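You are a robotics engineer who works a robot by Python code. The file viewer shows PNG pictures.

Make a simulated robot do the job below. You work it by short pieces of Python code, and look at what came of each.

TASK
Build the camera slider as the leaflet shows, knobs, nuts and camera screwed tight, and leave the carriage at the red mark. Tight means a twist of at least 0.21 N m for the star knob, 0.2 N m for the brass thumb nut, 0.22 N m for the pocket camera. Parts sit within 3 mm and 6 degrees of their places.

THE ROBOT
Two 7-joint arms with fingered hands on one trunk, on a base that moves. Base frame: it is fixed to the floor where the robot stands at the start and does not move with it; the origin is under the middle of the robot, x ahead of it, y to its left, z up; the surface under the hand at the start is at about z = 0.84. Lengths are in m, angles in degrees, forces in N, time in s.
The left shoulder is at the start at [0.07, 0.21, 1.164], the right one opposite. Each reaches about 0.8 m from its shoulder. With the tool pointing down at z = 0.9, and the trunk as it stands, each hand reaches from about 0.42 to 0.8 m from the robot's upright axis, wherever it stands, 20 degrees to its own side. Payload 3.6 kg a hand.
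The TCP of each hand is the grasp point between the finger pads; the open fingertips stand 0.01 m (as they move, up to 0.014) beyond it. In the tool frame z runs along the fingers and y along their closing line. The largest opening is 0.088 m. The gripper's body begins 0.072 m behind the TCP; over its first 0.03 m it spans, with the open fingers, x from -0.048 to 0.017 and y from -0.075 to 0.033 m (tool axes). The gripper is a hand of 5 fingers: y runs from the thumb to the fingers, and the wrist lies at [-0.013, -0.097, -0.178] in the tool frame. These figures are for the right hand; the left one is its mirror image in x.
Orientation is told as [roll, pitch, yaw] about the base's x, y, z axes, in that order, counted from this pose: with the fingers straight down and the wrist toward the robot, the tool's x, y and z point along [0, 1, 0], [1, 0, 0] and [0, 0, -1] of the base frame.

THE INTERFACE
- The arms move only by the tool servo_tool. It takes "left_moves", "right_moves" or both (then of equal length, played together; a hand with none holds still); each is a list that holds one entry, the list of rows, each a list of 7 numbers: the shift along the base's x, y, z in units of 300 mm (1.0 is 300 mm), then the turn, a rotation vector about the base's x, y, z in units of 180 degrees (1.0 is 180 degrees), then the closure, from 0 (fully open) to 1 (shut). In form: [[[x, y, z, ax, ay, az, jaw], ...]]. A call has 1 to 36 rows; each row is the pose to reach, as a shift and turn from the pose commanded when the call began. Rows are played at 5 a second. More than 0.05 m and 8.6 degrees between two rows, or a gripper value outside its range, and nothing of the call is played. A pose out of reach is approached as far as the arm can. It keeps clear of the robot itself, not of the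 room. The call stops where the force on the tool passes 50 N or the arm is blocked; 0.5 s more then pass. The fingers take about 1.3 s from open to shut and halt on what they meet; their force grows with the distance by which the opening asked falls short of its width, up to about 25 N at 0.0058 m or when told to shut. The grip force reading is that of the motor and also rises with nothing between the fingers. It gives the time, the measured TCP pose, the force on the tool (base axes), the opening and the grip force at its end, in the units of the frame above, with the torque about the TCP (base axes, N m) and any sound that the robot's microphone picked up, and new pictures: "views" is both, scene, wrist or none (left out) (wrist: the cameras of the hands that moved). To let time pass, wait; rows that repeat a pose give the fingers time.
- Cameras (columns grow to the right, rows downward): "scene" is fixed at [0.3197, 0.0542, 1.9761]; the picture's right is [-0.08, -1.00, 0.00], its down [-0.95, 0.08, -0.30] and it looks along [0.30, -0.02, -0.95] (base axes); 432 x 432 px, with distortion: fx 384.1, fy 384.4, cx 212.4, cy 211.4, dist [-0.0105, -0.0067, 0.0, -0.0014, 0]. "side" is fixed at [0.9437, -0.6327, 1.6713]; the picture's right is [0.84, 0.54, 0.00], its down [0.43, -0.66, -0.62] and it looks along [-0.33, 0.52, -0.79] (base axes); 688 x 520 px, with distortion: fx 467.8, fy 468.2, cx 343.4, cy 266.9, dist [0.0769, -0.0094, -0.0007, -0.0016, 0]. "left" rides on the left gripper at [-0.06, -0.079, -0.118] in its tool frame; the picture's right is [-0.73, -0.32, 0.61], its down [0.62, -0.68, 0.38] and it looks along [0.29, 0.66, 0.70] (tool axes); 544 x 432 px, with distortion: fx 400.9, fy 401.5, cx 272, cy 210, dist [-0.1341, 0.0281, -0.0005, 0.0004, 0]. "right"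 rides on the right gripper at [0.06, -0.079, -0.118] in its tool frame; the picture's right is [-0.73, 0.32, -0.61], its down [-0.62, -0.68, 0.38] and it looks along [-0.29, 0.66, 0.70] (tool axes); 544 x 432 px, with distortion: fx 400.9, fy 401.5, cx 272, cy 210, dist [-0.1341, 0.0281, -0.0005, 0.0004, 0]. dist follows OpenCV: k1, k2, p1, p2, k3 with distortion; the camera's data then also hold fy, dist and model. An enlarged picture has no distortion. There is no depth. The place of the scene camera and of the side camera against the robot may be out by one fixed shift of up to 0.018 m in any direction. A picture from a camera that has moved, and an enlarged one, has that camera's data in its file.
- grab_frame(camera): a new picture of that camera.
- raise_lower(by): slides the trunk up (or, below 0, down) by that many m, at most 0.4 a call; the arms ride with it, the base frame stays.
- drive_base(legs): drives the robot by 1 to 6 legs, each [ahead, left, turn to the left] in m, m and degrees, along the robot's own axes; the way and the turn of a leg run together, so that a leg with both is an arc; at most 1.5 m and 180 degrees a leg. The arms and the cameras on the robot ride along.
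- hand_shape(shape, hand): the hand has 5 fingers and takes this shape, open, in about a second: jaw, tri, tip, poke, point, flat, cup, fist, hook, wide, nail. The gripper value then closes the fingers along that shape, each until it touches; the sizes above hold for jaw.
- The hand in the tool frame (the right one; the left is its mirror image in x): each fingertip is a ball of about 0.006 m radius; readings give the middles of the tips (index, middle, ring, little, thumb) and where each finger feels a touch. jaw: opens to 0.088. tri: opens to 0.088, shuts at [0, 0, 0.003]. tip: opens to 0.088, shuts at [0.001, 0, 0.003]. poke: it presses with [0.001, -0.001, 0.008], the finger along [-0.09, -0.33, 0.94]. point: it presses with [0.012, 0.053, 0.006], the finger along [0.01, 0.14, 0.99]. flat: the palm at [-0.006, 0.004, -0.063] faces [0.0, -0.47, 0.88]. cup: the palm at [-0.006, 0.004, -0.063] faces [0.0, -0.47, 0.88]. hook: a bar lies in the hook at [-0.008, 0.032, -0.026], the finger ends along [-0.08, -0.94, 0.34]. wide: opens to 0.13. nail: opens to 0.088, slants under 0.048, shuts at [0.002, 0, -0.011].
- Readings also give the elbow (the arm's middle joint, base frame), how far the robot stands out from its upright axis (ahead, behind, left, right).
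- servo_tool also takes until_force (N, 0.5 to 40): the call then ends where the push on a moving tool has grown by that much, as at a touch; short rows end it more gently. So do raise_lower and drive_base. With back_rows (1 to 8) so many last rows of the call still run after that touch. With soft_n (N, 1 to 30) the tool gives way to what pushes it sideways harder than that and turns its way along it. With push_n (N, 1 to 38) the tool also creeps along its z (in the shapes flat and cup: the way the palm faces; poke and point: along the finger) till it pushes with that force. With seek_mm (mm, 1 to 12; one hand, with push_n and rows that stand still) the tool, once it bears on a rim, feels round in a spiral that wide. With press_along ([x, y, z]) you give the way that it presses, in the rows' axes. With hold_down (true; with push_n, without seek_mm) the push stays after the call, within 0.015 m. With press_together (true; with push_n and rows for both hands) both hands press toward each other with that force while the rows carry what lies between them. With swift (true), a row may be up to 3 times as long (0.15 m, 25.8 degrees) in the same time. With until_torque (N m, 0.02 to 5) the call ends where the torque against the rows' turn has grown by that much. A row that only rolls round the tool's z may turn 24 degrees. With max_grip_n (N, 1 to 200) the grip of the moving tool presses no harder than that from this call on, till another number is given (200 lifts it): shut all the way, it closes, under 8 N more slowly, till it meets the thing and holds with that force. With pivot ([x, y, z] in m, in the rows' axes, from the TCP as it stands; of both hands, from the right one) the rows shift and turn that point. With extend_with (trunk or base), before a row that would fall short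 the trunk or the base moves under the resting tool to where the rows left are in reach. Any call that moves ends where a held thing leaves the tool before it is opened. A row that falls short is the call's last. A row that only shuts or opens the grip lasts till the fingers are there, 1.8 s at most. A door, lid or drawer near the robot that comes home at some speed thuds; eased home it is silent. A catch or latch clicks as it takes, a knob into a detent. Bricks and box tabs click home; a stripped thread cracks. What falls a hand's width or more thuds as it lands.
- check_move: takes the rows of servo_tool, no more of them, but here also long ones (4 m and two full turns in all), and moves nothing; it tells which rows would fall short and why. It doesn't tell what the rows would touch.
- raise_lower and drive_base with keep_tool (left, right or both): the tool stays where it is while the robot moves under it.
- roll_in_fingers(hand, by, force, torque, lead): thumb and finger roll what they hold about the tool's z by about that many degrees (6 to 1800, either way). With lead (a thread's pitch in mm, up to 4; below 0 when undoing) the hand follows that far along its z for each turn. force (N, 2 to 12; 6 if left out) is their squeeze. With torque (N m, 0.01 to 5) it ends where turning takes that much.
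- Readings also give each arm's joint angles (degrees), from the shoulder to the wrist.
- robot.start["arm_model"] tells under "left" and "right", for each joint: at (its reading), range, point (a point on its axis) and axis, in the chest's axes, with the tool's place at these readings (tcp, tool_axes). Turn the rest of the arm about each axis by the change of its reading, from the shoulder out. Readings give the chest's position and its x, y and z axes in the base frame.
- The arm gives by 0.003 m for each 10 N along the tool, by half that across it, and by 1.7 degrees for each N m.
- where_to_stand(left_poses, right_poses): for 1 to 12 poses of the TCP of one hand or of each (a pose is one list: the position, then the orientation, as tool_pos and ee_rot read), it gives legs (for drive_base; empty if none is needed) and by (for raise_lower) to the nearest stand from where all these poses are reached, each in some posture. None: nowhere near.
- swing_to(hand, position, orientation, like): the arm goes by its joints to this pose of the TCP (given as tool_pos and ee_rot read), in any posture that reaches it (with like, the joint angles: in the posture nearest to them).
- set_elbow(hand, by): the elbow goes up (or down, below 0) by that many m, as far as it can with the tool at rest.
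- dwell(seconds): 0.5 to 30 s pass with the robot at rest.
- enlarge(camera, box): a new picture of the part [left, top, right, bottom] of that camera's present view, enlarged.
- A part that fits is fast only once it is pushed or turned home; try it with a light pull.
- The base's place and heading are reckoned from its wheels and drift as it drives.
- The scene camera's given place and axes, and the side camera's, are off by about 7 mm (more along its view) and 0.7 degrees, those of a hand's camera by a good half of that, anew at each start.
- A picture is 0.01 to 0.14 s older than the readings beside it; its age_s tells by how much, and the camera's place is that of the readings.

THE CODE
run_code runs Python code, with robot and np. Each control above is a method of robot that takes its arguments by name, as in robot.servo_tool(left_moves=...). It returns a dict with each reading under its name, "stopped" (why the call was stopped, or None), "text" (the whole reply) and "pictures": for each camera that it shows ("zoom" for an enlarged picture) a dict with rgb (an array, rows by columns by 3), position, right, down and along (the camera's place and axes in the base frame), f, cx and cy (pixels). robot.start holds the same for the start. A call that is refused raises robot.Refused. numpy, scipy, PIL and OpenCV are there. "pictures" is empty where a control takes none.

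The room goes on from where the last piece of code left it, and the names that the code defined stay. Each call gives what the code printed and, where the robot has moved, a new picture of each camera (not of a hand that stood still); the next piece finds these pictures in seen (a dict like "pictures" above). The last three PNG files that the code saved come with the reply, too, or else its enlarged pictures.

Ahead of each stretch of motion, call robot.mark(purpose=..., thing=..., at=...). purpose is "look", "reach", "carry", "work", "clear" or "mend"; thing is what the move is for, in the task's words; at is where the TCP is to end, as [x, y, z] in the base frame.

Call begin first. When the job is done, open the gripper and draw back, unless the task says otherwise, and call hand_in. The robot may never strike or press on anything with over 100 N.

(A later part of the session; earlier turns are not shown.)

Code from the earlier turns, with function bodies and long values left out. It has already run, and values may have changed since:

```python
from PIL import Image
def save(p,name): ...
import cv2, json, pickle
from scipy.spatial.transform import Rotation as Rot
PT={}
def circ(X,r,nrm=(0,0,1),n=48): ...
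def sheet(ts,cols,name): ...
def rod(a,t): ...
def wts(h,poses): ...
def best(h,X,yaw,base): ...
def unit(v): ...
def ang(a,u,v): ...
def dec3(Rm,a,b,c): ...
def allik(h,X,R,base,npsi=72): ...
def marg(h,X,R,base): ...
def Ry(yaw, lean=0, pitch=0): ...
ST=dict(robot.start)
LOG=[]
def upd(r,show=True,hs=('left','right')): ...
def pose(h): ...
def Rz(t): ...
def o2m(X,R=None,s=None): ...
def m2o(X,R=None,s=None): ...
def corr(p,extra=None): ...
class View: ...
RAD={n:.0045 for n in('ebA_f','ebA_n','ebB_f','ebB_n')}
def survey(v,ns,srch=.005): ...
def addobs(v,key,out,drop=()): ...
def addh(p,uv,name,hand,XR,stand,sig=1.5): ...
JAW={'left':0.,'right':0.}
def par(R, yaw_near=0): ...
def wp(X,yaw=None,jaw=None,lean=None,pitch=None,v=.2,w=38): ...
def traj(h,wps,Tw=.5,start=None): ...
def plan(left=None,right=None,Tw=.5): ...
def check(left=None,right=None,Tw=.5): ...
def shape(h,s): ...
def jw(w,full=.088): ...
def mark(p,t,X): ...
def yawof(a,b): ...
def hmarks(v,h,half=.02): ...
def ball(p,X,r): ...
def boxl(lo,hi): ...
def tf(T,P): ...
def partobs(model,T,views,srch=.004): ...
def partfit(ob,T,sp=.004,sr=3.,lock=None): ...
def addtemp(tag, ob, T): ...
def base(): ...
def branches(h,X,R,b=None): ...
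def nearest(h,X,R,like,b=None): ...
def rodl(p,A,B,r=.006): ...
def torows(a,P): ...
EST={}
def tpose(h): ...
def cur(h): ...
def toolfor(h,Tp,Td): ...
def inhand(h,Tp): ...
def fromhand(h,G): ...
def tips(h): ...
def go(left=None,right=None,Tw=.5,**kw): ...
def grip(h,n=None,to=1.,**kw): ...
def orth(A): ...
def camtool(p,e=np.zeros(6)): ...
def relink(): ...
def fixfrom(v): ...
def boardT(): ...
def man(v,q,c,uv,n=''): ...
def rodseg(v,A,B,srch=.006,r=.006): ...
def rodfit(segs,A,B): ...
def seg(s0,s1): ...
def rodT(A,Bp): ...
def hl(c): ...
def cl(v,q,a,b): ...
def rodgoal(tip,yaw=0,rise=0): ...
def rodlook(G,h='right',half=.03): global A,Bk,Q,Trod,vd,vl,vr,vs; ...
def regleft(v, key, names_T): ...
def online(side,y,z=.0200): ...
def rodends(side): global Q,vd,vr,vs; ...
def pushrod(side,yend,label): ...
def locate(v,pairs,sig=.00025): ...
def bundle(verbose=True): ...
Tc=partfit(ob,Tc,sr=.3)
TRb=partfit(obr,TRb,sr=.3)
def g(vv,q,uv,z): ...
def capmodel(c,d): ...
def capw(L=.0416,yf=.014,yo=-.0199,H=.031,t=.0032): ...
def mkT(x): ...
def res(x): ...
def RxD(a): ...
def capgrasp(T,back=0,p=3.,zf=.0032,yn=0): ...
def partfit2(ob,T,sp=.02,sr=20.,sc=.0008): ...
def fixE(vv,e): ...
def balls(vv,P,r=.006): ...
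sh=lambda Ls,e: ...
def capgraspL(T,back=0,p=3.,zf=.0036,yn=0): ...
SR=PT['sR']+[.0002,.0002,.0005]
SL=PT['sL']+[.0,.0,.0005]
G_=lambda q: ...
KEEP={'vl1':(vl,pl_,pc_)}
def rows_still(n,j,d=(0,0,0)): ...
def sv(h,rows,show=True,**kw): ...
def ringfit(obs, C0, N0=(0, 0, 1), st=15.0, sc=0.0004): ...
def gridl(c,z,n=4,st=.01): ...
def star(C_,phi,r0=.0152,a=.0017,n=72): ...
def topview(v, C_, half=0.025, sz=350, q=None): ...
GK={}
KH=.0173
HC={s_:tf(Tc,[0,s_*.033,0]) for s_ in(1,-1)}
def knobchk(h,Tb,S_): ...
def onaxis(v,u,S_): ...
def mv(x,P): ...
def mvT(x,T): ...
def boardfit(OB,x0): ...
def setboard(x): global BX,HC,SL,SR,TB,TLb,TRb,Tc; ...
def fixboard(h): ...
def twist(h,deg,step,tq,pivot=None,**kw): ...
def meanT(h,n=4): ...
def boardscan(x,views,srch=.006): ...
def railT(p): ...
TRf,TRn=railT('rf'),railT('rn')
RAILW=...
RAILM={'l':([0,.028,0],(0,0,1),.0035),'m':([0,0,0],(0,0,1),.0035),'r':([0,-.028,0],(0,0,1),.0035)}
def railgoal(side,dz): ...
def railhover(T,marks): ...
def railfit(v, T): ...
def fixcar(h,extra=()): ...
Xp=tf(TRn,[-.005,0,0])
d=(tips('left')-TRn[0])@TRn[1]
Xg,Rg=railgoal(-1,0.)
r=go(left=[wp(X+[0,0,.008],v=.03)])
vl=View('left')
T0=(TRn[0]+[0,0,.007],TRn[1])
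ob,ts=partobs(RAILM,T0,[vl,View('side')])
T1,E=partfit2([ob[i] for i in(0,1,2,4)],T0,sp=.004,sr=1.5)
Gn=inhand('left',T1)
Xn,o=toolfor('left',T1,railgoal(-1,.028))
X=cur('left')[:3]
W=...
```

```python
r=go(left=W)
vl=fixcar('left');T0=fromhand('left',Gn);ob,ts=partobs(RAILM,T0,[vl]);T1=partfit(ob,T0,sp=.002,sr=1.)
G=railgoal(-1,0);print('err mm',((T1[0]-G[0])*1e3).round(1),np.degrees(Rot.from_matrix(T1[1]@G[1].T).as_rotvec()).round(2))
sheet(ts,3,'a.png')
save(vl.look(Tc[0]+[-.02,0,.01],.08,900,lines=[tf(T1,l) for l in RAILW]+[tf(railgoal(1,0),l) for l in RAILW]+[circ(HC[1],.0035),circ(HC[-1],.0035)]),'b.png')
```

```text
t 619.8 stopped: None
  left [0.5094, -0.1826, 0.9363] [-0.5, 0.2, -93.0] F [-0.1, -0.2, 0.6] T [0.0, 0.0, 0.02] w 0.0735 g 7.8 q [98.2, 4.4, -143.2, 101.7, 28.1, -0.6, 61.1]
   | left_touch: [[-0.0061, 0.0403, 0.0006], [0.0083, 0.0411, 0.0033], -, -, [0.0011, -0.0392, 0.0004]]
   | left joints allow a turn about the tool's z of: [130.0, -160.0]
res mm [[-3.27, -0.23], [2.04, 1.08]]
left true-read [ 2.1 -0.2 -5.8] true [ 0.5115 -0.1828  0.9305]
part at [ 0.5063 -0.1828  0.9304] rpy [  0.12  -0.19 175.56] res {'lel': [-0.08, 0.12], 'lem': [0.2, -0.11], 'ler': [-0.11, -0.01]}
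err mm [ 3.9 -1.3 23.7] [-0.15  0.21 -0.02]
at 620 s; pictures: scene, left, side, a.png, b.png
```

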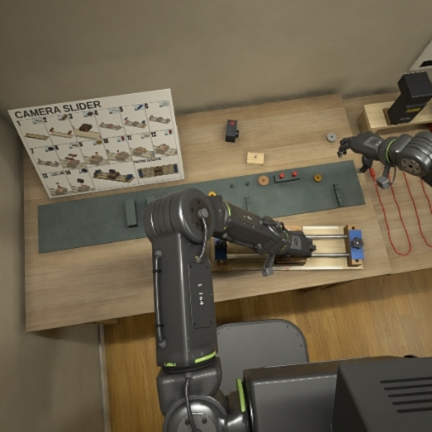

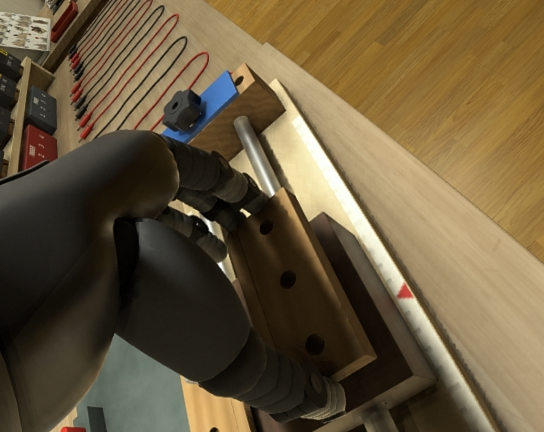

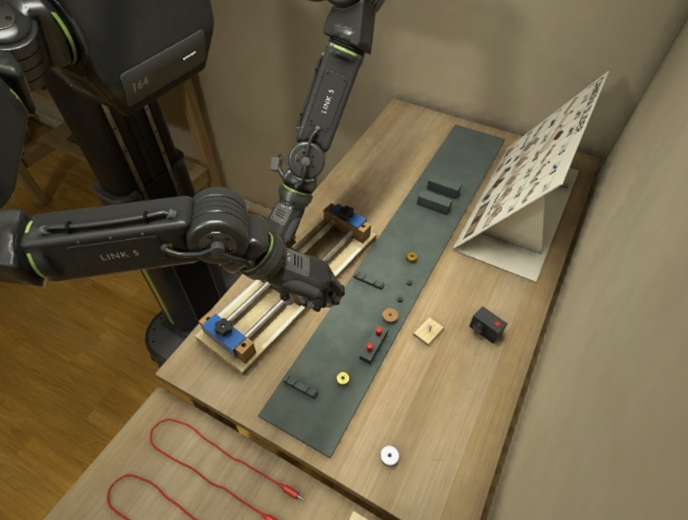

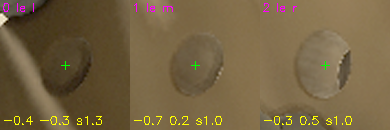

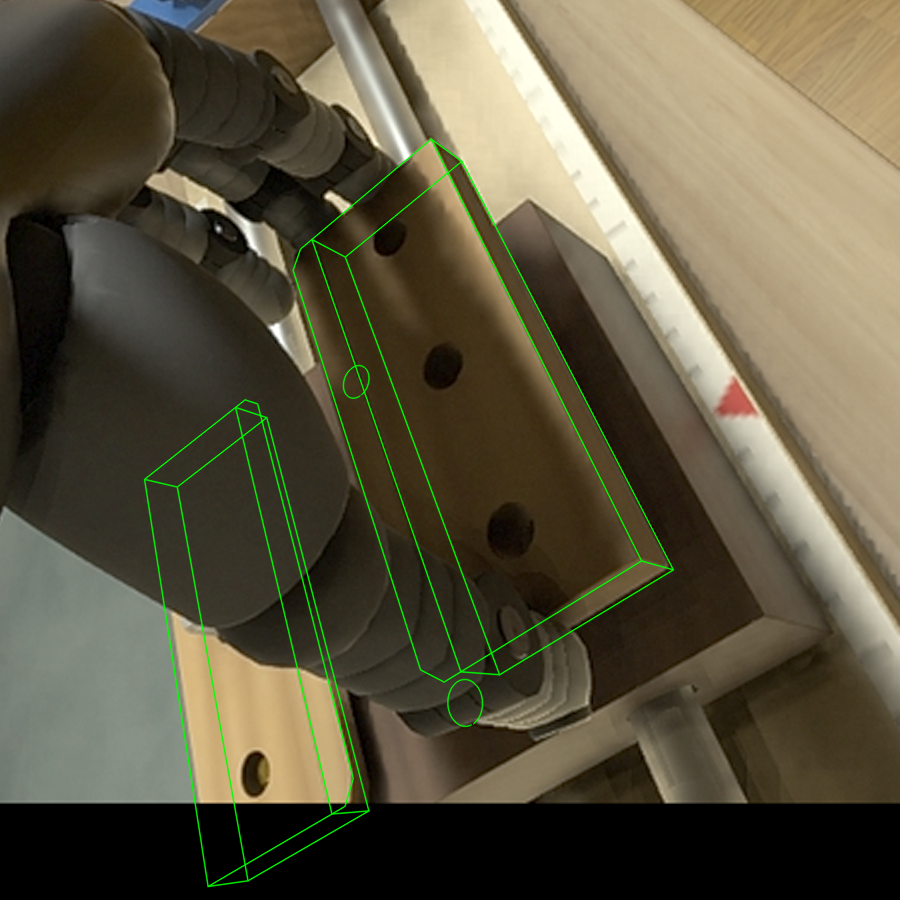

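```python
EST.pop('left',None);vl=View('left')
L_={'cNL':tf(Tc,[-.055,.045,0]),'cNR':tf(Tc,[-.055,-.045,0]),'rfl':tf(railgoal(1,0),[0,.028,0]),'bR':tf(TRb,[-.047,0,0])}
Q={};ts=[]
for n,P_ in L_.items():
    q=vl.look(P_,.012,400,lines=[tf(Tc,np.array([[-.055,.045,-.036],[-.055,.045,0],[-.055,-.045,0],[-.055,-.045,-.036]])),tf(Tc,np.array([[-.055,.045,0],[.055,.045,0]])),tf(Tc,np.array([[-.055,-.045,0],[.055,-.045,0]]))]);Q[n]=q
    im=(255*(q['clean']/255.)**.55).astype(np.uint8).copy();cv2.drawMarker(im,(200,200),(0,255,0),cv2.MARKER_CROSS,12,1);ts.append(im)
sheet(ts,2,'a.png')
```

```text
at 620 s; pictures: a.png
```

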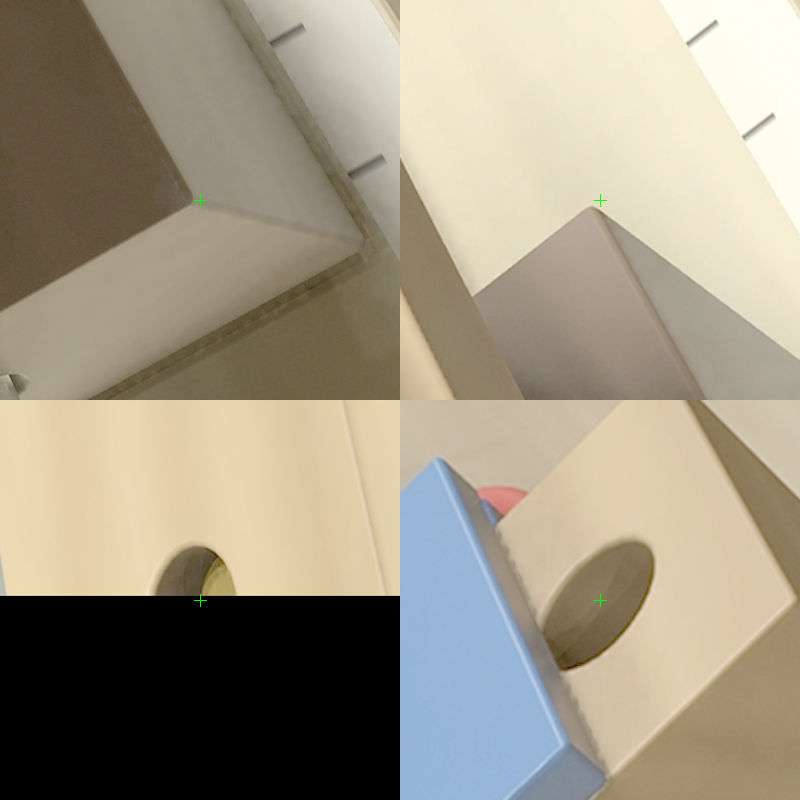

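```python
locate(vl,[(L_['cNL'],vl.tov(Q['cNL'],(194,204))),(L_['cNR'],vl.tov(Q['cNR'],(194,203))),(L_['bR'],vl.tov(Q['bR'],(197,206)))])
T0=fromhand('left',Gn);ob,ts=partobs(RAILM,T0,[vl]);T1=partfit(ob,T0,sp=.001,sr=1.)
G=railgoal(-1,0);print('err mm',((T1[0]-G[0])*1e3).round(1),np.degrees(Rot.from_matrix(T1[1]@G[1].T).as_rotvec()).round(2))
save(vl.look(T1[0],.06,900,lines=[tf(T1,l) for l in RAILW]),'b.png');print(inhand('left',T1))
```

```text
res mm [[0.02, -0.05], [0.07, 0.08], [-0.07, -0.04]]
left true-read [-1.6  2.1 -0.4] true [ 0.5078 -0.1805  0.9359]
part at [ 0.5028 -0.1809  0.9352] rpy [  0.42  -0.2  175.43] res {'lel': [-0.06, 0.15], 'lem': [0.21, -0.09], 'ler': [-0.12, -0.06]}
err mm [ 0.4  0.6 28.4] [-0.45  0.23 -0.15]
(array([-0.0049,  0.0006,  0.0007]), array([[-0.9997, -0.0246, -0.005 ],
       [-0.0245,  0.9996, -0.0139],
       [ 0.0054, -0.0138, -0.9999]]))
at 620 s; pictures: b.png
```

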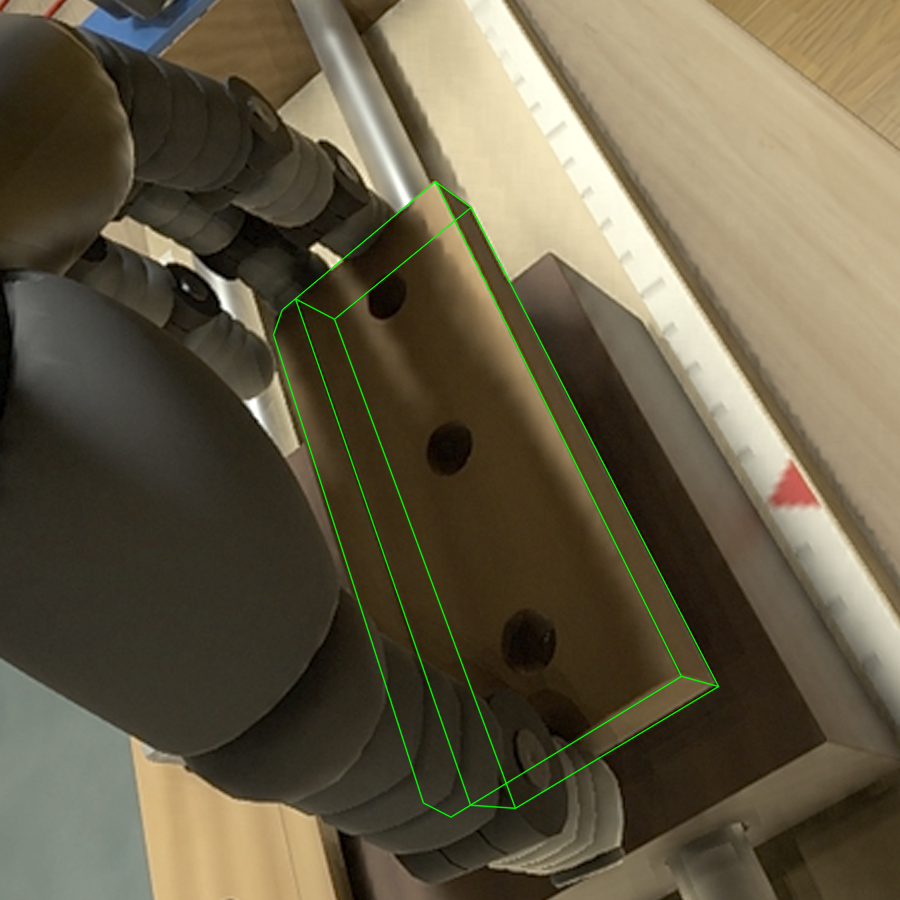

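```python
Gn=inhand('left',T1)
Xa,o=toolfor('left',T1,railgoal(-1,.0225));Xb,_=toolfor('left',T1,railgoal(-1,-.002));print(Xa,Xb,o)
r=go(left=[wp(Xa,v=.02,**o),wp(Xb,v=.02,**o)],until_force=2.5)
vl=View('left');T0=fromhand('left',Gn);print('err mm',((T0[0]-G[0])*1e3).round(1))
save(vl.look(T0[0],.07,900,lines=[tf(G,l) for l in RAILW]),'b.png')
```

```text
[ 0.5073 -0.1811  0.93  ] [ 0.5073 -0.1811  0.9055] {'yaw': np.float64(-93.01499255776757), 'lean': np.float64(-0.28601529810906673), 'pitch': np.float64(0.8412327912780654)}
t 622.2 stopped: None
  left [0.5074, -0.1829, 0.906] [-0.1, 0.3, -93.0] F [0.1, -0.8, 2.0] T [-0.1, 0.03, -0.01] w 0.0734 g 8.5 q [92.6, 4.3, -142.9, 97.7, 26.5, -1.5, 59.3]
   | left_touch: [[-0.006, 0.0403, 0.0011], [0.0104, 0.0413, 0.0056], -, -, [0.0003, -0.0395, 0.0003]]
   | left joints allow a turn about the tool's z of: [110.0, -80.0]
err mm [ 0.  -0.9 -1.8]
at 622 s; pictures: scene, left, side, b.png
```

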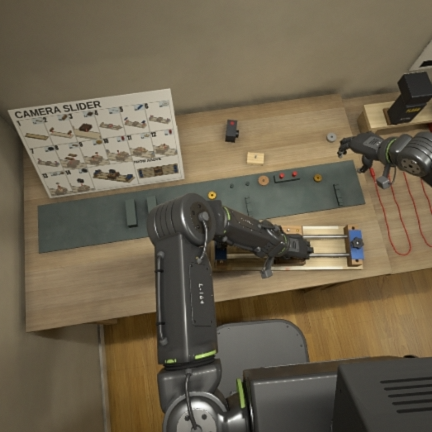

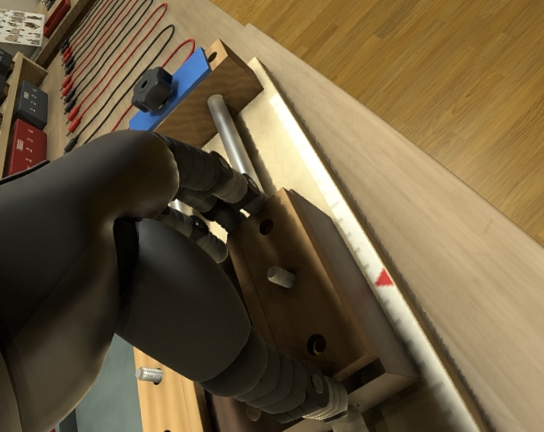

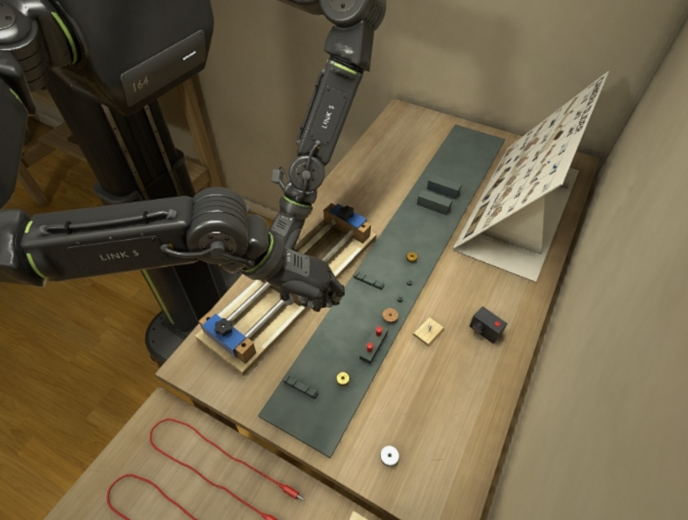

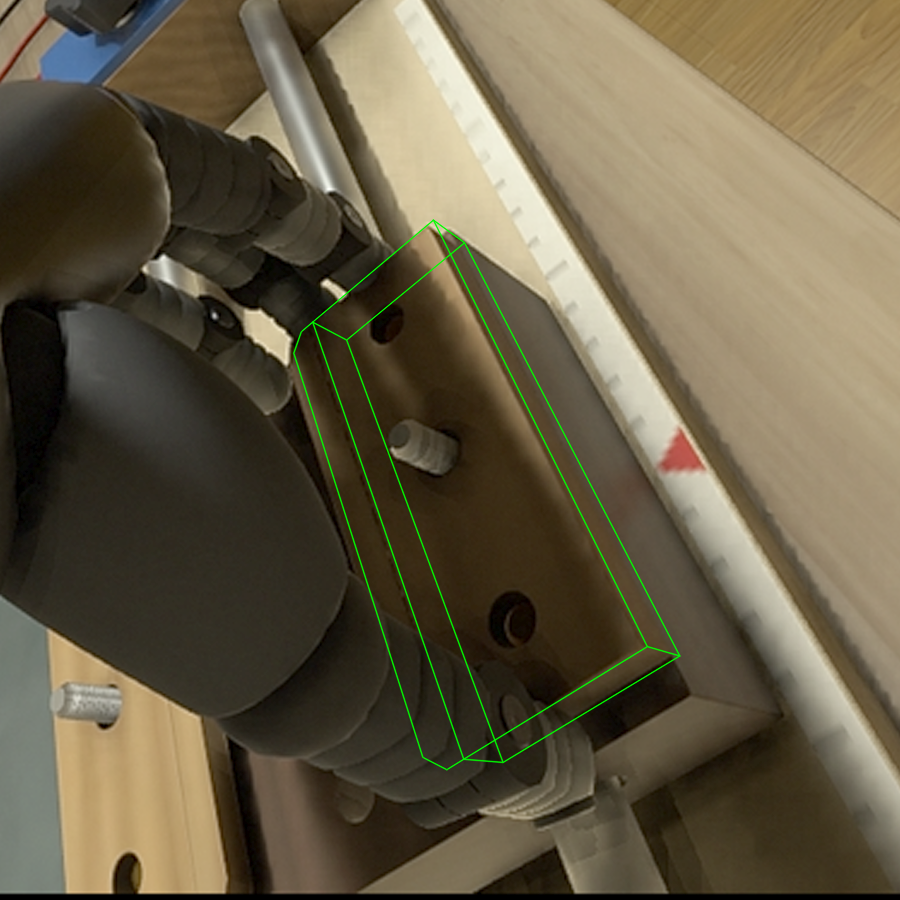

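```python
X=cur('left')[:3];mark('clear','near dovetail rail',X+[0,.02,.06])
JAW['left']=jw(.079);grip('left',to=0.,show=False)
r=go(left=[wp(X+[0,0,.025],v=.08),wp(X+[.02,.10,.07],yaw=-75,lean=0,pitch=0,v=.18)])
vs=View('side');vr=View('right');vl=View('left');vc=View('scene')
ts=[G_(v.look(PT[n],.022,400)).astype(np.uint8) for v,n in((vr,'nutR'),(vs,'nutR'),(vs,'nutL'))]
sheet(ts,3,'a.png')
save(vl.look(Tc[0],.085,900,lines=[tf(railgoal(s,0),l) for l in RAILW for s in(1,-1)]),'b.png')
```

```text
t 625.6 stopped: None
  left [0.527, -0.0809, 0.9745] [0.0, -0.4, -75.2] F [0.2, 0.2, -0.3] T [0.05, 0.0, 0.01] w 0.0819 g 0.0 q [102.9, 27.9, -142.5, 117.0, 27.5, -11.2, 60.7]
   | left joints allow a turn about the tool's z of: [0.0, -130.0]
at 627 s; pictures: scene, left, side, a.png, b.png
```

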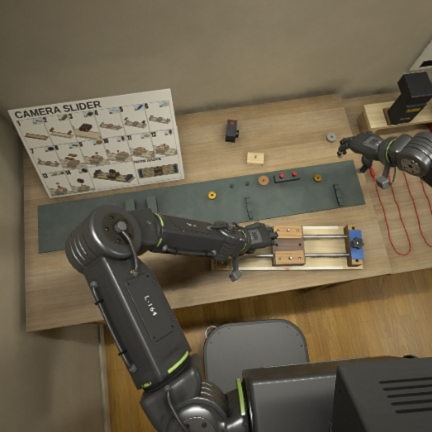

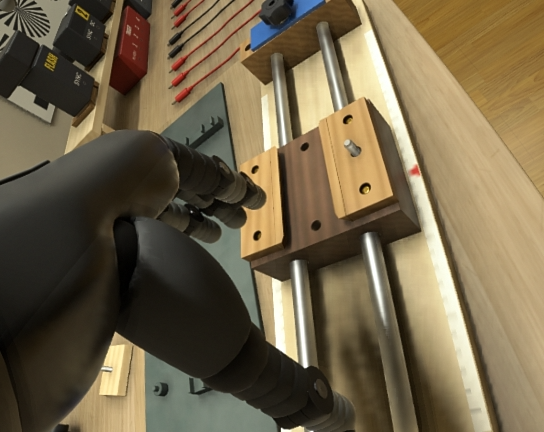

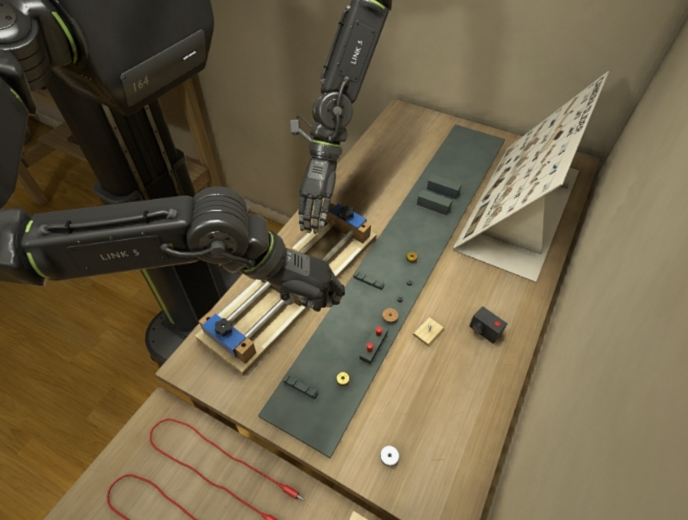

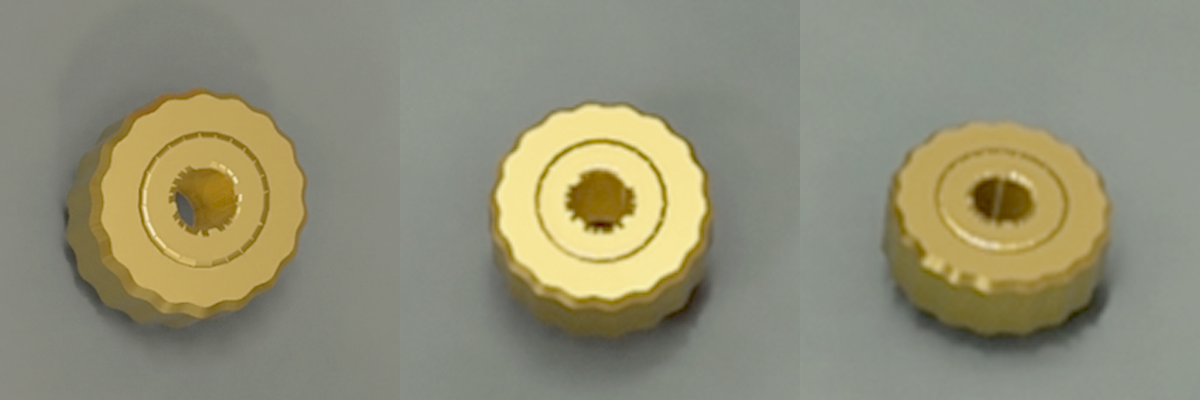

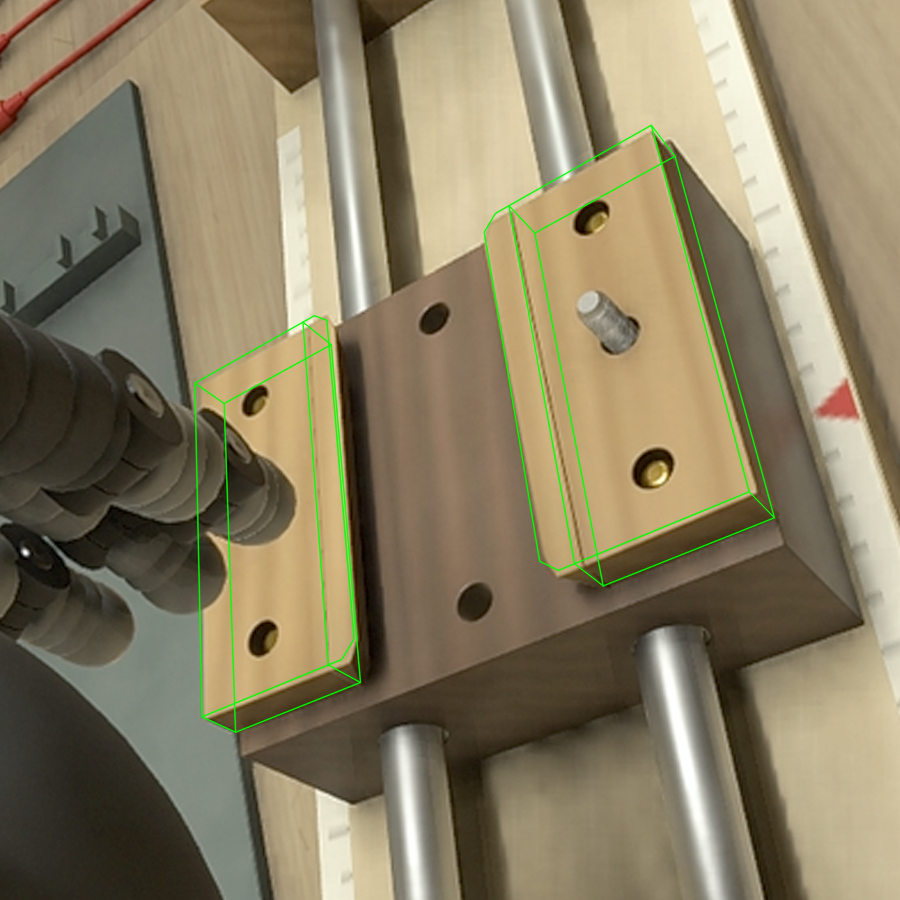

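```python
for i,l in enumerate(LOG):
    for h,S_ in(('left',SL),('right',SR)):
        if h+'_tool_pos' in l and 400<l['t']<560:
            X=np.array(l[h+'_tool_pos'])
            if np.linalg.norm(X[:2]-S_[:2])<.03 and X[2]<.93 and l[h+'_finger_force']>3:
                print(i,l['t'],h,l.get(h+'_shape'),X,l[h+'_ee_rot'][2],l[h+'_grip_width'],l[h+'_finger_force'],l[h+'_ft_torque'][2],[l[h+'_fingertips'][k] for k in(0,4)])
print(GK,KH,SL,SR)
```

```text
126 450.5 left tri [0.5542 0.0042 0.9205] -51.9 0.023 18.1 0.01 [[-0.0078, 0.0167, 0.0025], [-0.0013, -0.0181, 0.0022]]
127 457.9 left tri [0.5555 0.0044 0.9198] -96.8 0.0212 18.1 0.23 [[-0.0067, 0.0182, 0.0025], [-0.0014, -0.0168, 0.0013]]
128 462.7 left tri [0.5559 0.0047 0.9199] -116.5 0.0206 23.3 0.33 [[-0.0055, 0.017, 0.0034], [-0.0008, -0.0183, 0.0037]]
131 466.9 left tri [0.5556 0.0048 0.9208] -117.1 0.0237 6.6 0.03 [[-0.0084, 0.018, 0.003], [-0.0013, -0.0187, 0.0032]]
132 469.4 left tri [0.5556 0.0049 0.9208] -117.1 0.0237 7.3 0.02 [[-0.0062, 0.0178, 0.003], [-0.0017, -0.018, 0.0033]]
132 469.4 right tip [ 0.5283 -0.376   0.9251] 85.0 0.0253 7.4 -0.01 [[-0.0001, 0.0185, 0.0029], [-0.0001, -0.0189, 0.0022]]
133 513.2 left tri [0.5554 0.0048 0.9207] -117.0 0.0257 6.9 0.02 [[-0.0062, 0.0178, 0.003], [-0.0004, -0.0191, 0.0016]]
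134 526.1 left tri [0.5554 0.0048 0.9208] -117.0 0.0257 6.5 0.02 [[-0.0062, 0.0178, 0.003], [-0.0004, -0.0191, 0.0016]]
135 527.4 left tri [0.5553 0.0048 0.9208] -117.0 0.0257 6.5 0.03 [[-0.0062, 0.0178, 0.003], [-0.0004, -0.0191, 0.0016]]
136 528.3 left tri [0.5554 0.0048 0.9208] -117.0 0.0257 7.1 -0.01 [[-0.0062, 0.0178, 0.003], [-0.0004, -0.0191, 0.0016]]
137 530.3 left tri [0.5554 0.0048 0.9208] -117.0 0.0257 6.8 0.06 [[-0.0062, 0.0178, 0.003], [-0.0004, -0.0191, 0.0016]]
137 530.3 right tri [ 0.5273 -0.3739  0.9204] 109.8 0.0469 3.2 0.01 [[0.0072, 0.0306, 0.0037], [0.0008, -0.03, 0.0033]]
138 531.4 left tri [0.5554 0.0048 0.9208] -117.0 0.0257 6.5 0.01 [[-0.0062, 0.0178, 0.003], [-0.0004, -0.0191, 0.0016]]
139 533.0 left tri [0.5554 0.0048 0.9208] -117.0 0.0257 6.9 0.06 [[-0.0062, 0.0178, 0.003], [-0.0004, -0.0191, 0.0016]]
139 533.0 right tri [ 0.5266 -0.3739  0.9203] 109.7 0.0199 21.6 -0.03 [[0.0083, 0.0171, 0.004], [0.0002, -0.0176, 0.002]]
140 540.7 left tri [0.5552 0.0049 0.9208] -117.0 0.0256 6.6 0.01 [[-0.0062, 0.0178, 0.003], [-0.0004, -0.0191, 0.0016]]
140 540.7 right tri [ 0.5253 -0.3755  0.9187] 38.4 0.0202 21.3 0.21 [[0.007, 0.0167, 0.003], [0.0008, -0.0176, 0.0024]]
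141 546.6 left tri [0.5553 0.0049 0.9208] -117.0 0.0256 7.0 0.02 [[-0.0062, 0.0178, 0.003], [-0.0004, -0.0191, 0.0016]]
141 546.6 right tri [ 0.5251 -0.376   0.9185] 5.7 0.0193 23.4 0.21 [[0.0092, 0.016, 0.0022], [0.0021, -0.0178, 0.0023]]
142 547.1 left tri [0.5553 0.0049 0.9208] -117.0 0.0256 7.3 0.0 [[-0.0062, 0.0178, 0.003], [-0.0004, -0.0191, 0.0016]]
142 547.1 right tri [ 0.525  -0.376   0.9185] 5.7 0.0193 24.2 0.23 [[0.0092, 0.016, 0.0022], [0.0021, -0.0178, 0.0023]]
143 547.6 left tri [0.5553 0.0049 0.9208] -117.0 0.0256 6.8 0.01 [[-0.0062, 0.0178, 0.003], [-0.0004, -0.0191, 0.0016]]
143 547.6 right tri [ 0.525  -0.376   0.9185] 5.7 0.0193 23.8 0.25 [[0.0092, 0.016, 0.0022], [0.0021, -0.0178, 0.0023]]
144 548.1 left tri [0.5553 0.005  0.9208] -117.0 0.0256 6.7 0.03 [[-0.0062, 0.0178, 0.003], [-0.0004, -0.0191, 0.0016]]
144 548.1 right tri [ 0.525  -0.3758  0.9185] 5.7 0.0188 24.1 0.23 [[0.0092, 0.016, 0.0022], [0.0021, -0.0178, 0.0023]]
145 548.6 left tri [0.5553 0.005  0.9208] -117.0 0.0256 6.8 0.02 [[-0.0062, 0.0178, 0.003], [-0.0004, -0.0191, 0.0016]]
145 548.6 right tri [ 0.525  -0.3758  0.9185] 5.7 0.0188 24.1 0.26 [[0.0092, 0.016, 0.0022], [0.0021, -0.0178, 0.0023]]
146 551.2 left tri [0.5553 0.005  0.9208] -117.0 0.025 7.1 0.04 [[-0.0062, 0.0178, 0.003], [0.0002, -0.0184, 0.0025]]
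146 551.2 right tri [ 0.5248 -0.3754  0.9188] -12.5 0.0185 24.0 0.26 [[0.0091, 0.0164, 0.0045], [0.001, -0.0178, 0.0016]]
147 551.7 left tri [0.5556 0.005  0.9208] -117.0 0.0249 9.9 0.06 [[-0.0076, 0.0179, 0.0028], [0.0002, -0.0184, 0.0025]]
147 551.7 right tri [ 0.5248 -0.3754  0.9188] -12.5 0.0185 23.6 0.31 [[0.0091, 0.0164, 0.0045], [0.001, -0.0178, 0.0016]]
148 552.2 left tri [0.5555 0.0051 0.921 ] -117.0 0.0235 6.6 0.07 [[-0.0078, 0.0178, 0.0026], [-0.0005, -0.0186, 0.0029]]
148 552.2 right tri [ 0.5248 -0.3753  0.9189] -12.5 0.0187 24.1 0.3 [[0.0072, 0.0172, 0.0039], [0.001, -0.0178, 0.0016]]
{'left': array([-0.0001, -0.0001, -0.0022]), 'right': array([ 0.0023, -0.    , -0.0024])} 0.0173 [0.5574 0.0046 0.9181] [ 0.5254 -0.3738  0.9181]
at 627 s; pictures: none, as the robot has not moved
```

```python
NR=PT['nutR'].copy();print(NR)
mark('reach','brass thumb nut (left hand steadies the board at its star knob)',np.r_[NR[:2],.856])
shape('left','tip');shape('right','tip')
WL=[wp(np.r_[SL[:2],.965],yaw=-70,jaw=jw(.046),v=.12),wp(np.r_[SL[:2],.942],v=.06)]
WR=[wp(np.r_[NR[:2],.92],yaw=40,lean=0,pitch=0,jaw=jw(.040)),wp(np.r_[NR[:2],.876],v=.08)]
check(left=WL,right=WR)
r=go(left=WL,right=WR)
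vr=View('right');out,ts=survey(vr,['nutR','cork','w1','w2'],.004);print(RAD['nutR']);sheet(ts,4,'a.png')
print(r['right_fingertips'],r['left_fingertips'])
```

```text
[ 0.7521 -0.3172  0.8579]
left tip 0.0829 [[-0.0006, 0.0498, 0.0017], [0.0069, -0.0034, -0.0351], [0.0216, -0.006, -0.0441], [0.0312, -0.0082, -0.047], [0.0007, -0.0501, 0.0014]]
right tip 0.0766 [[0.0015, 0.0492, 0.0018], [-0.0071, -0.0029, -0.0356], [-0.0209, -0.0064, -0.0479], [-0.0312, -0.007, -0.0523], [0.0, -0.0489, 0.0012]]
10 rows: every row is in reach
left fingertips at the last pose, as now bent (base frame): [[0.575, -0.043, 0.941], [0.564, 0.009, 0.982], [0.576, 0.017, 0.988], [0.585, 0.021, 0.994], [0.54, 0.051, 0.941]]
right fingertips at the last pose, as now bent (base frame): [[0.788, -0.285, 0.874], [0.753, -0.324, 0.913], [0.76, -0.337, 0.923], [0.766, -0.345, 0.928], [0.713, -0.349, 0.875]]
t 632.4 stopped: None
  left [0.5584, 0.0044, 0.942] [-0.3, -0.3, -69.7] F [-0.2, -0.9, -0.6] T [0.01, -0.04, 0.04] w 0.0452 g 0.0 q [100.2, 40.6, -145.2, 110.6, 68.4, -4.8, 11.3]
  right [0.7508, -0.3153, 0.8743] [-0.1, 0.0, 39.8] F [0.0, 0.5, 0.1] T [0.02, 0.0, -0.02] w 0.0396 g 0.1 q [53.7, 32.4, -74.2, 57.4, 82.2, -34.8, -25.3]
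   | left joints allow a turn about the tool's z of: [0.0, 0.0]
   | right joints allow a turn about the tool's z of: [0.0, -30.0]
Traceback (most recent call last):
  File "code220", line 8, in <module>
    vr=View('right');out,ts=survey(vr,['nutR','cork','w1','w2'],.004);print(RAD['nutR']);sheet(ts,4,'a.png')
                            ~~~~~~^^^^^^^^^^^^^^^^^^^^^^^^^^^^^^^^^^^
  File "code19", line 50, in survey
    uvv,rr,s_,q,uv=v.fit(PT[n],RAD[n],srch);px=q['f']/np.dot(PT[n]-q['position'],q['along'])
                               ~~~^^^
KeyError: 'nutR'
at 632 s; pictures: scene, right, left, side
```

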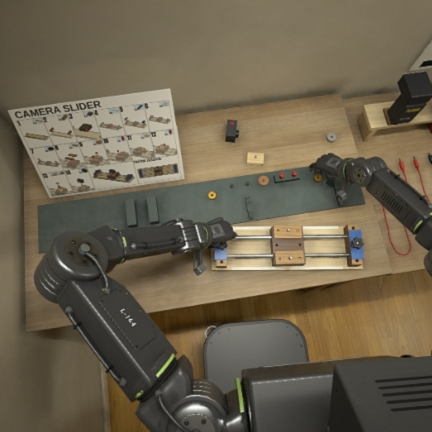

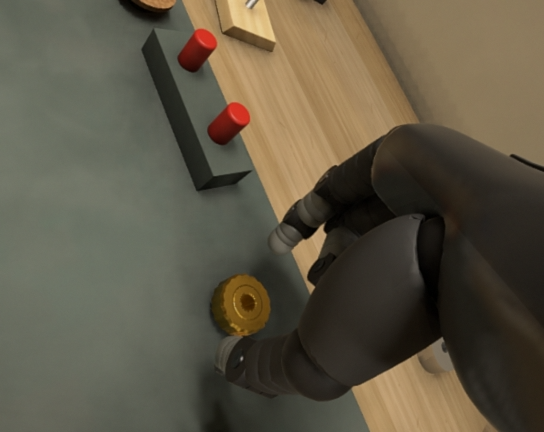

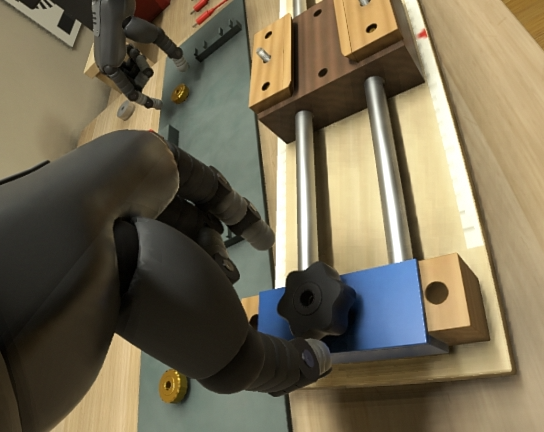

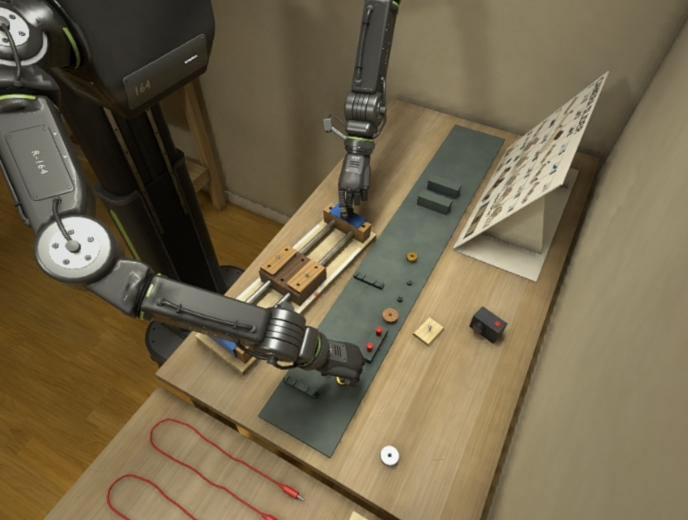

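```python
RAD['nutR']=RAD['nutL']=.00715
vs=View('side');vl=View('left')
out,ts=survey(vr,['nutR'],.003);locate(vr,[('nutR',out['nutR'])])
ts=[G_(vr.look(NR,.025,500,lines=[circ(NR,.00715),circ(NR,.012),circ(NR-[0,0,.0095],.012)])).astype(np.uint8)]
kt=np.r_[SL[:2],.9236]
vl=fixboard('left')
ts.append(G_(vl.look(kt,.03,500,lines=[circ(kt,.0125),circ(kt,.003)]+balls(vl,tips('left')[[0,4]]))).astype(np.uint8))
sheet(ts,2,'a.png')
print(((tips('right')[[0,4]]-NR)*1e3).round(1),((tips('left')[[0,4]]-kt)*1e3).round(1))
KEEP['vr_pins']=vr
P1=np.array([.763,-.202,.879]);P2=np.array([.765,-.242,.879])
sheet([G_(v.look(p,.02,400,lines=[circ(p,.006)])).astype(np.uint8) for v in(vr,vs) for p in(P1,P2)],4,'b.png')
```

```text
res mm [[-0.04, -0.02]]
right true-read [ 0.   0.3 -1.2] true [ 0.7508 -0.315   0.8731]
res mm [[0.15, -0.03], [-0.18, 0.09], [0.08, -0.05]]
left true-read [ 0.5  0.1 -0.5] true [0.5589 0.0045 0.9415]
[[ 18.6  18.4  10.6]
 [-22.5 -15.4  13.4]] [[ 11.7 -26.8  14.8]
 [ -8.9  28.6  15. ]]
at 632 s; pictures: a.png, b.png
```

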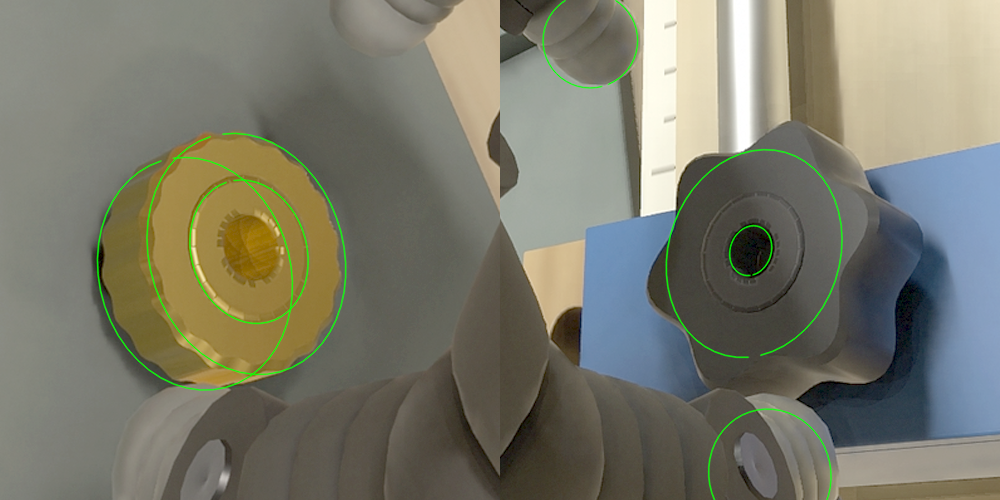

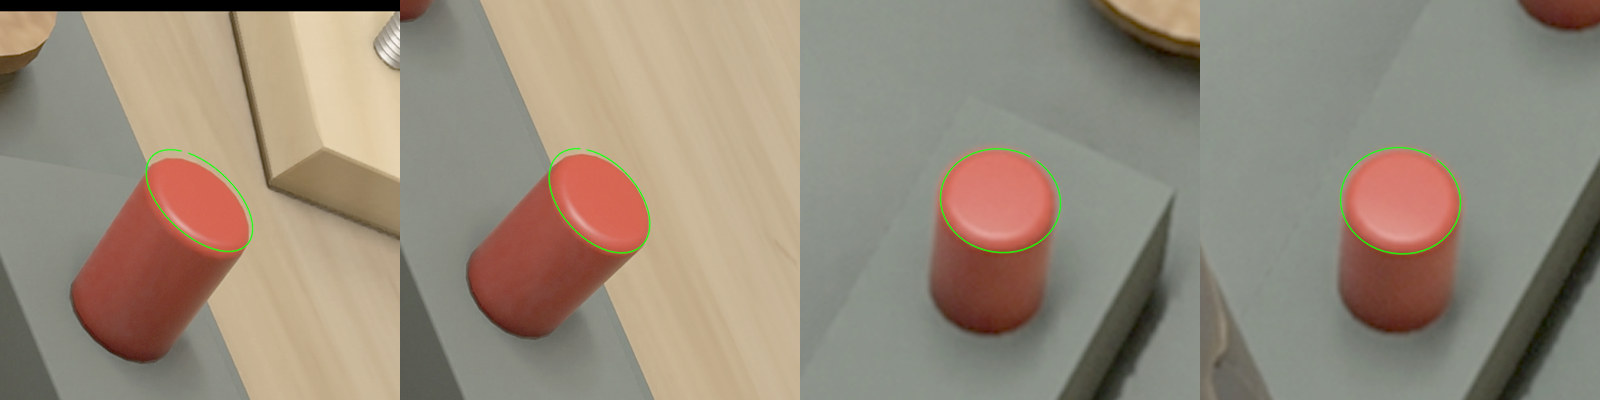

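```python
im=topview(vl,kt,.02,500)
for a in range(0,360,10):
    p=(250-np.sin(np.radians(a))*235,250-np.cos(np.radians(a))*235);cv2.putText(im,str(a),(int(p[0])-10,int(p[1])+4),0,.35,(255,255,0),1)
Image.fromarray(im).save('a.png')
```

```text
at 632 s; pictures: a.png
```

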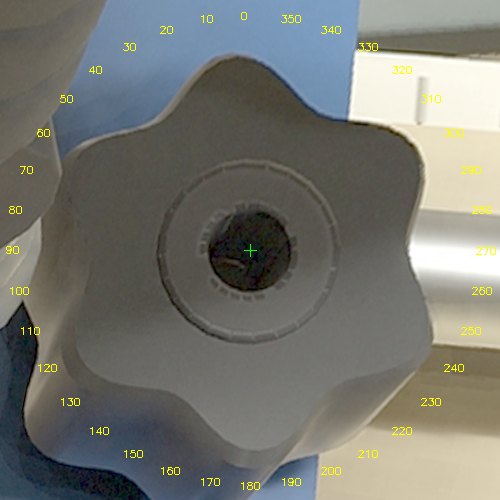

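```python
def gripboth(n,jl=1.,jr=1.):
    prev={a:tpose(a) for a in('left','right')}
    r=robot.servo_tool(left_moves=[[[0,0,0,0,0,0,jl]]],right_moves=[[[0,0,0,0,0,0,jr]]],views='none',max_grip_n=n);JAW['left']=jl;JAW['right']=jr;upd(r)
    for a in prev:
        X,R=pose(a);Xp=m2o(prev[a][0])
        if np.linalg.norm(Xp-X)<.004: EST[a]=(ST['t'],.75*Xp+.25*X,R)
    print(r['left_fingertips'],r['right_fingertips']);return r
WL=[wp(np.r_[SL[:2],.9205],yaw=-87,lean=0,pitch=0,jaw=jw(.042),v=.05)]
WR=[wp(np.r_[NR[:2],.8565],yaw=40,lean=0,pitch=0,jaw=jw(.036),v=.05)]
c=check(left=WL,right=WR)
if 'every row' in c['text']:
    r=go(left=WL,right=WR)
    vr=View('right');out,ts=survey(vr,['nutR'],.003);locate(vr,[('nutR',out['nutR'])]);vl=fixboard('left')
    a=tips('right')[[0,4]]-NR;b=tips('left')[[0,4]]-kt;print((a*1e3).round(1),(a.mean(0)*1e3).round(1),(b*1e3).round(1),(b.mean(0)*1e3).round(1))
```

```text
5 rows: every row is in reach
left fingertips at the last pose, as now bent (base frame): [[0.558, -0.025, 0.918], [0.563, 0.007, 0.961], [0.577, 0.011, 0.968], [0.586, 0.012, 0.974], [0.555, 0.034, 0.919]]
right fingertips at the last pose, as now bent (base frame): [[0.773, -0.302, 0.855], [0.755, -0.327, 0.898], [0.762, -0.339, 0.905], [0.767, -0.347, 0.911], [0.732, -0.337, 0.857]]
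t 634.7 stopped: None
  left [0.5555, 0.0039, 0.9209] [0.1, 0.2, -87.3] F [-1.0, -0.1, 1.4] T [0.03, 0.02, 0.01] w 0.0416 g 0.1 q [82.1, 46.6, -122.7, 101.6, 112.1, -24.4, -56.0]
  right [0.7515, -0.3188, 0.8593] [-0.2, 0.1, 40.3] F [-0.2, -0.3, 0.1] T [-0.01, 0.03, -0.03] w 0.036 g 0.1 q [52.4, 29.6, -73.2, 51.2, 86.5, -33.8, -32.8]
   | left joints allow a turn about the tool's z of: [160.0, -10.0]
   | right joints allow a turn about the tool's z of: [0.0, -20.0]
res mm [[-0.02, 0.04]]
right true-read [ 0.7  0.8 -1.7] true [ 0.7522 -0.318   0.8576]
res mm [[0.27, -0.27], [-0.17, 0.2], [-0.07, 0.01]]
left true-read [ 0.4  0.2 -0. ] true [0.5559 0.0041 0.9209]
[[ 18.1  14.8  -4.4]
 [-19.3 -16.8  -2.7]] [-0.6 -1.  -3.6] [[ -0.5 -28.   -6. ]
 [ -2.3  27.6  -4.6]] [-1.4 -0.2 -5.3]
at 635 s; pictures: scene, right, left, side, 1484_zoom.png, 1485_zoom.png, 1486_zoom.png
```

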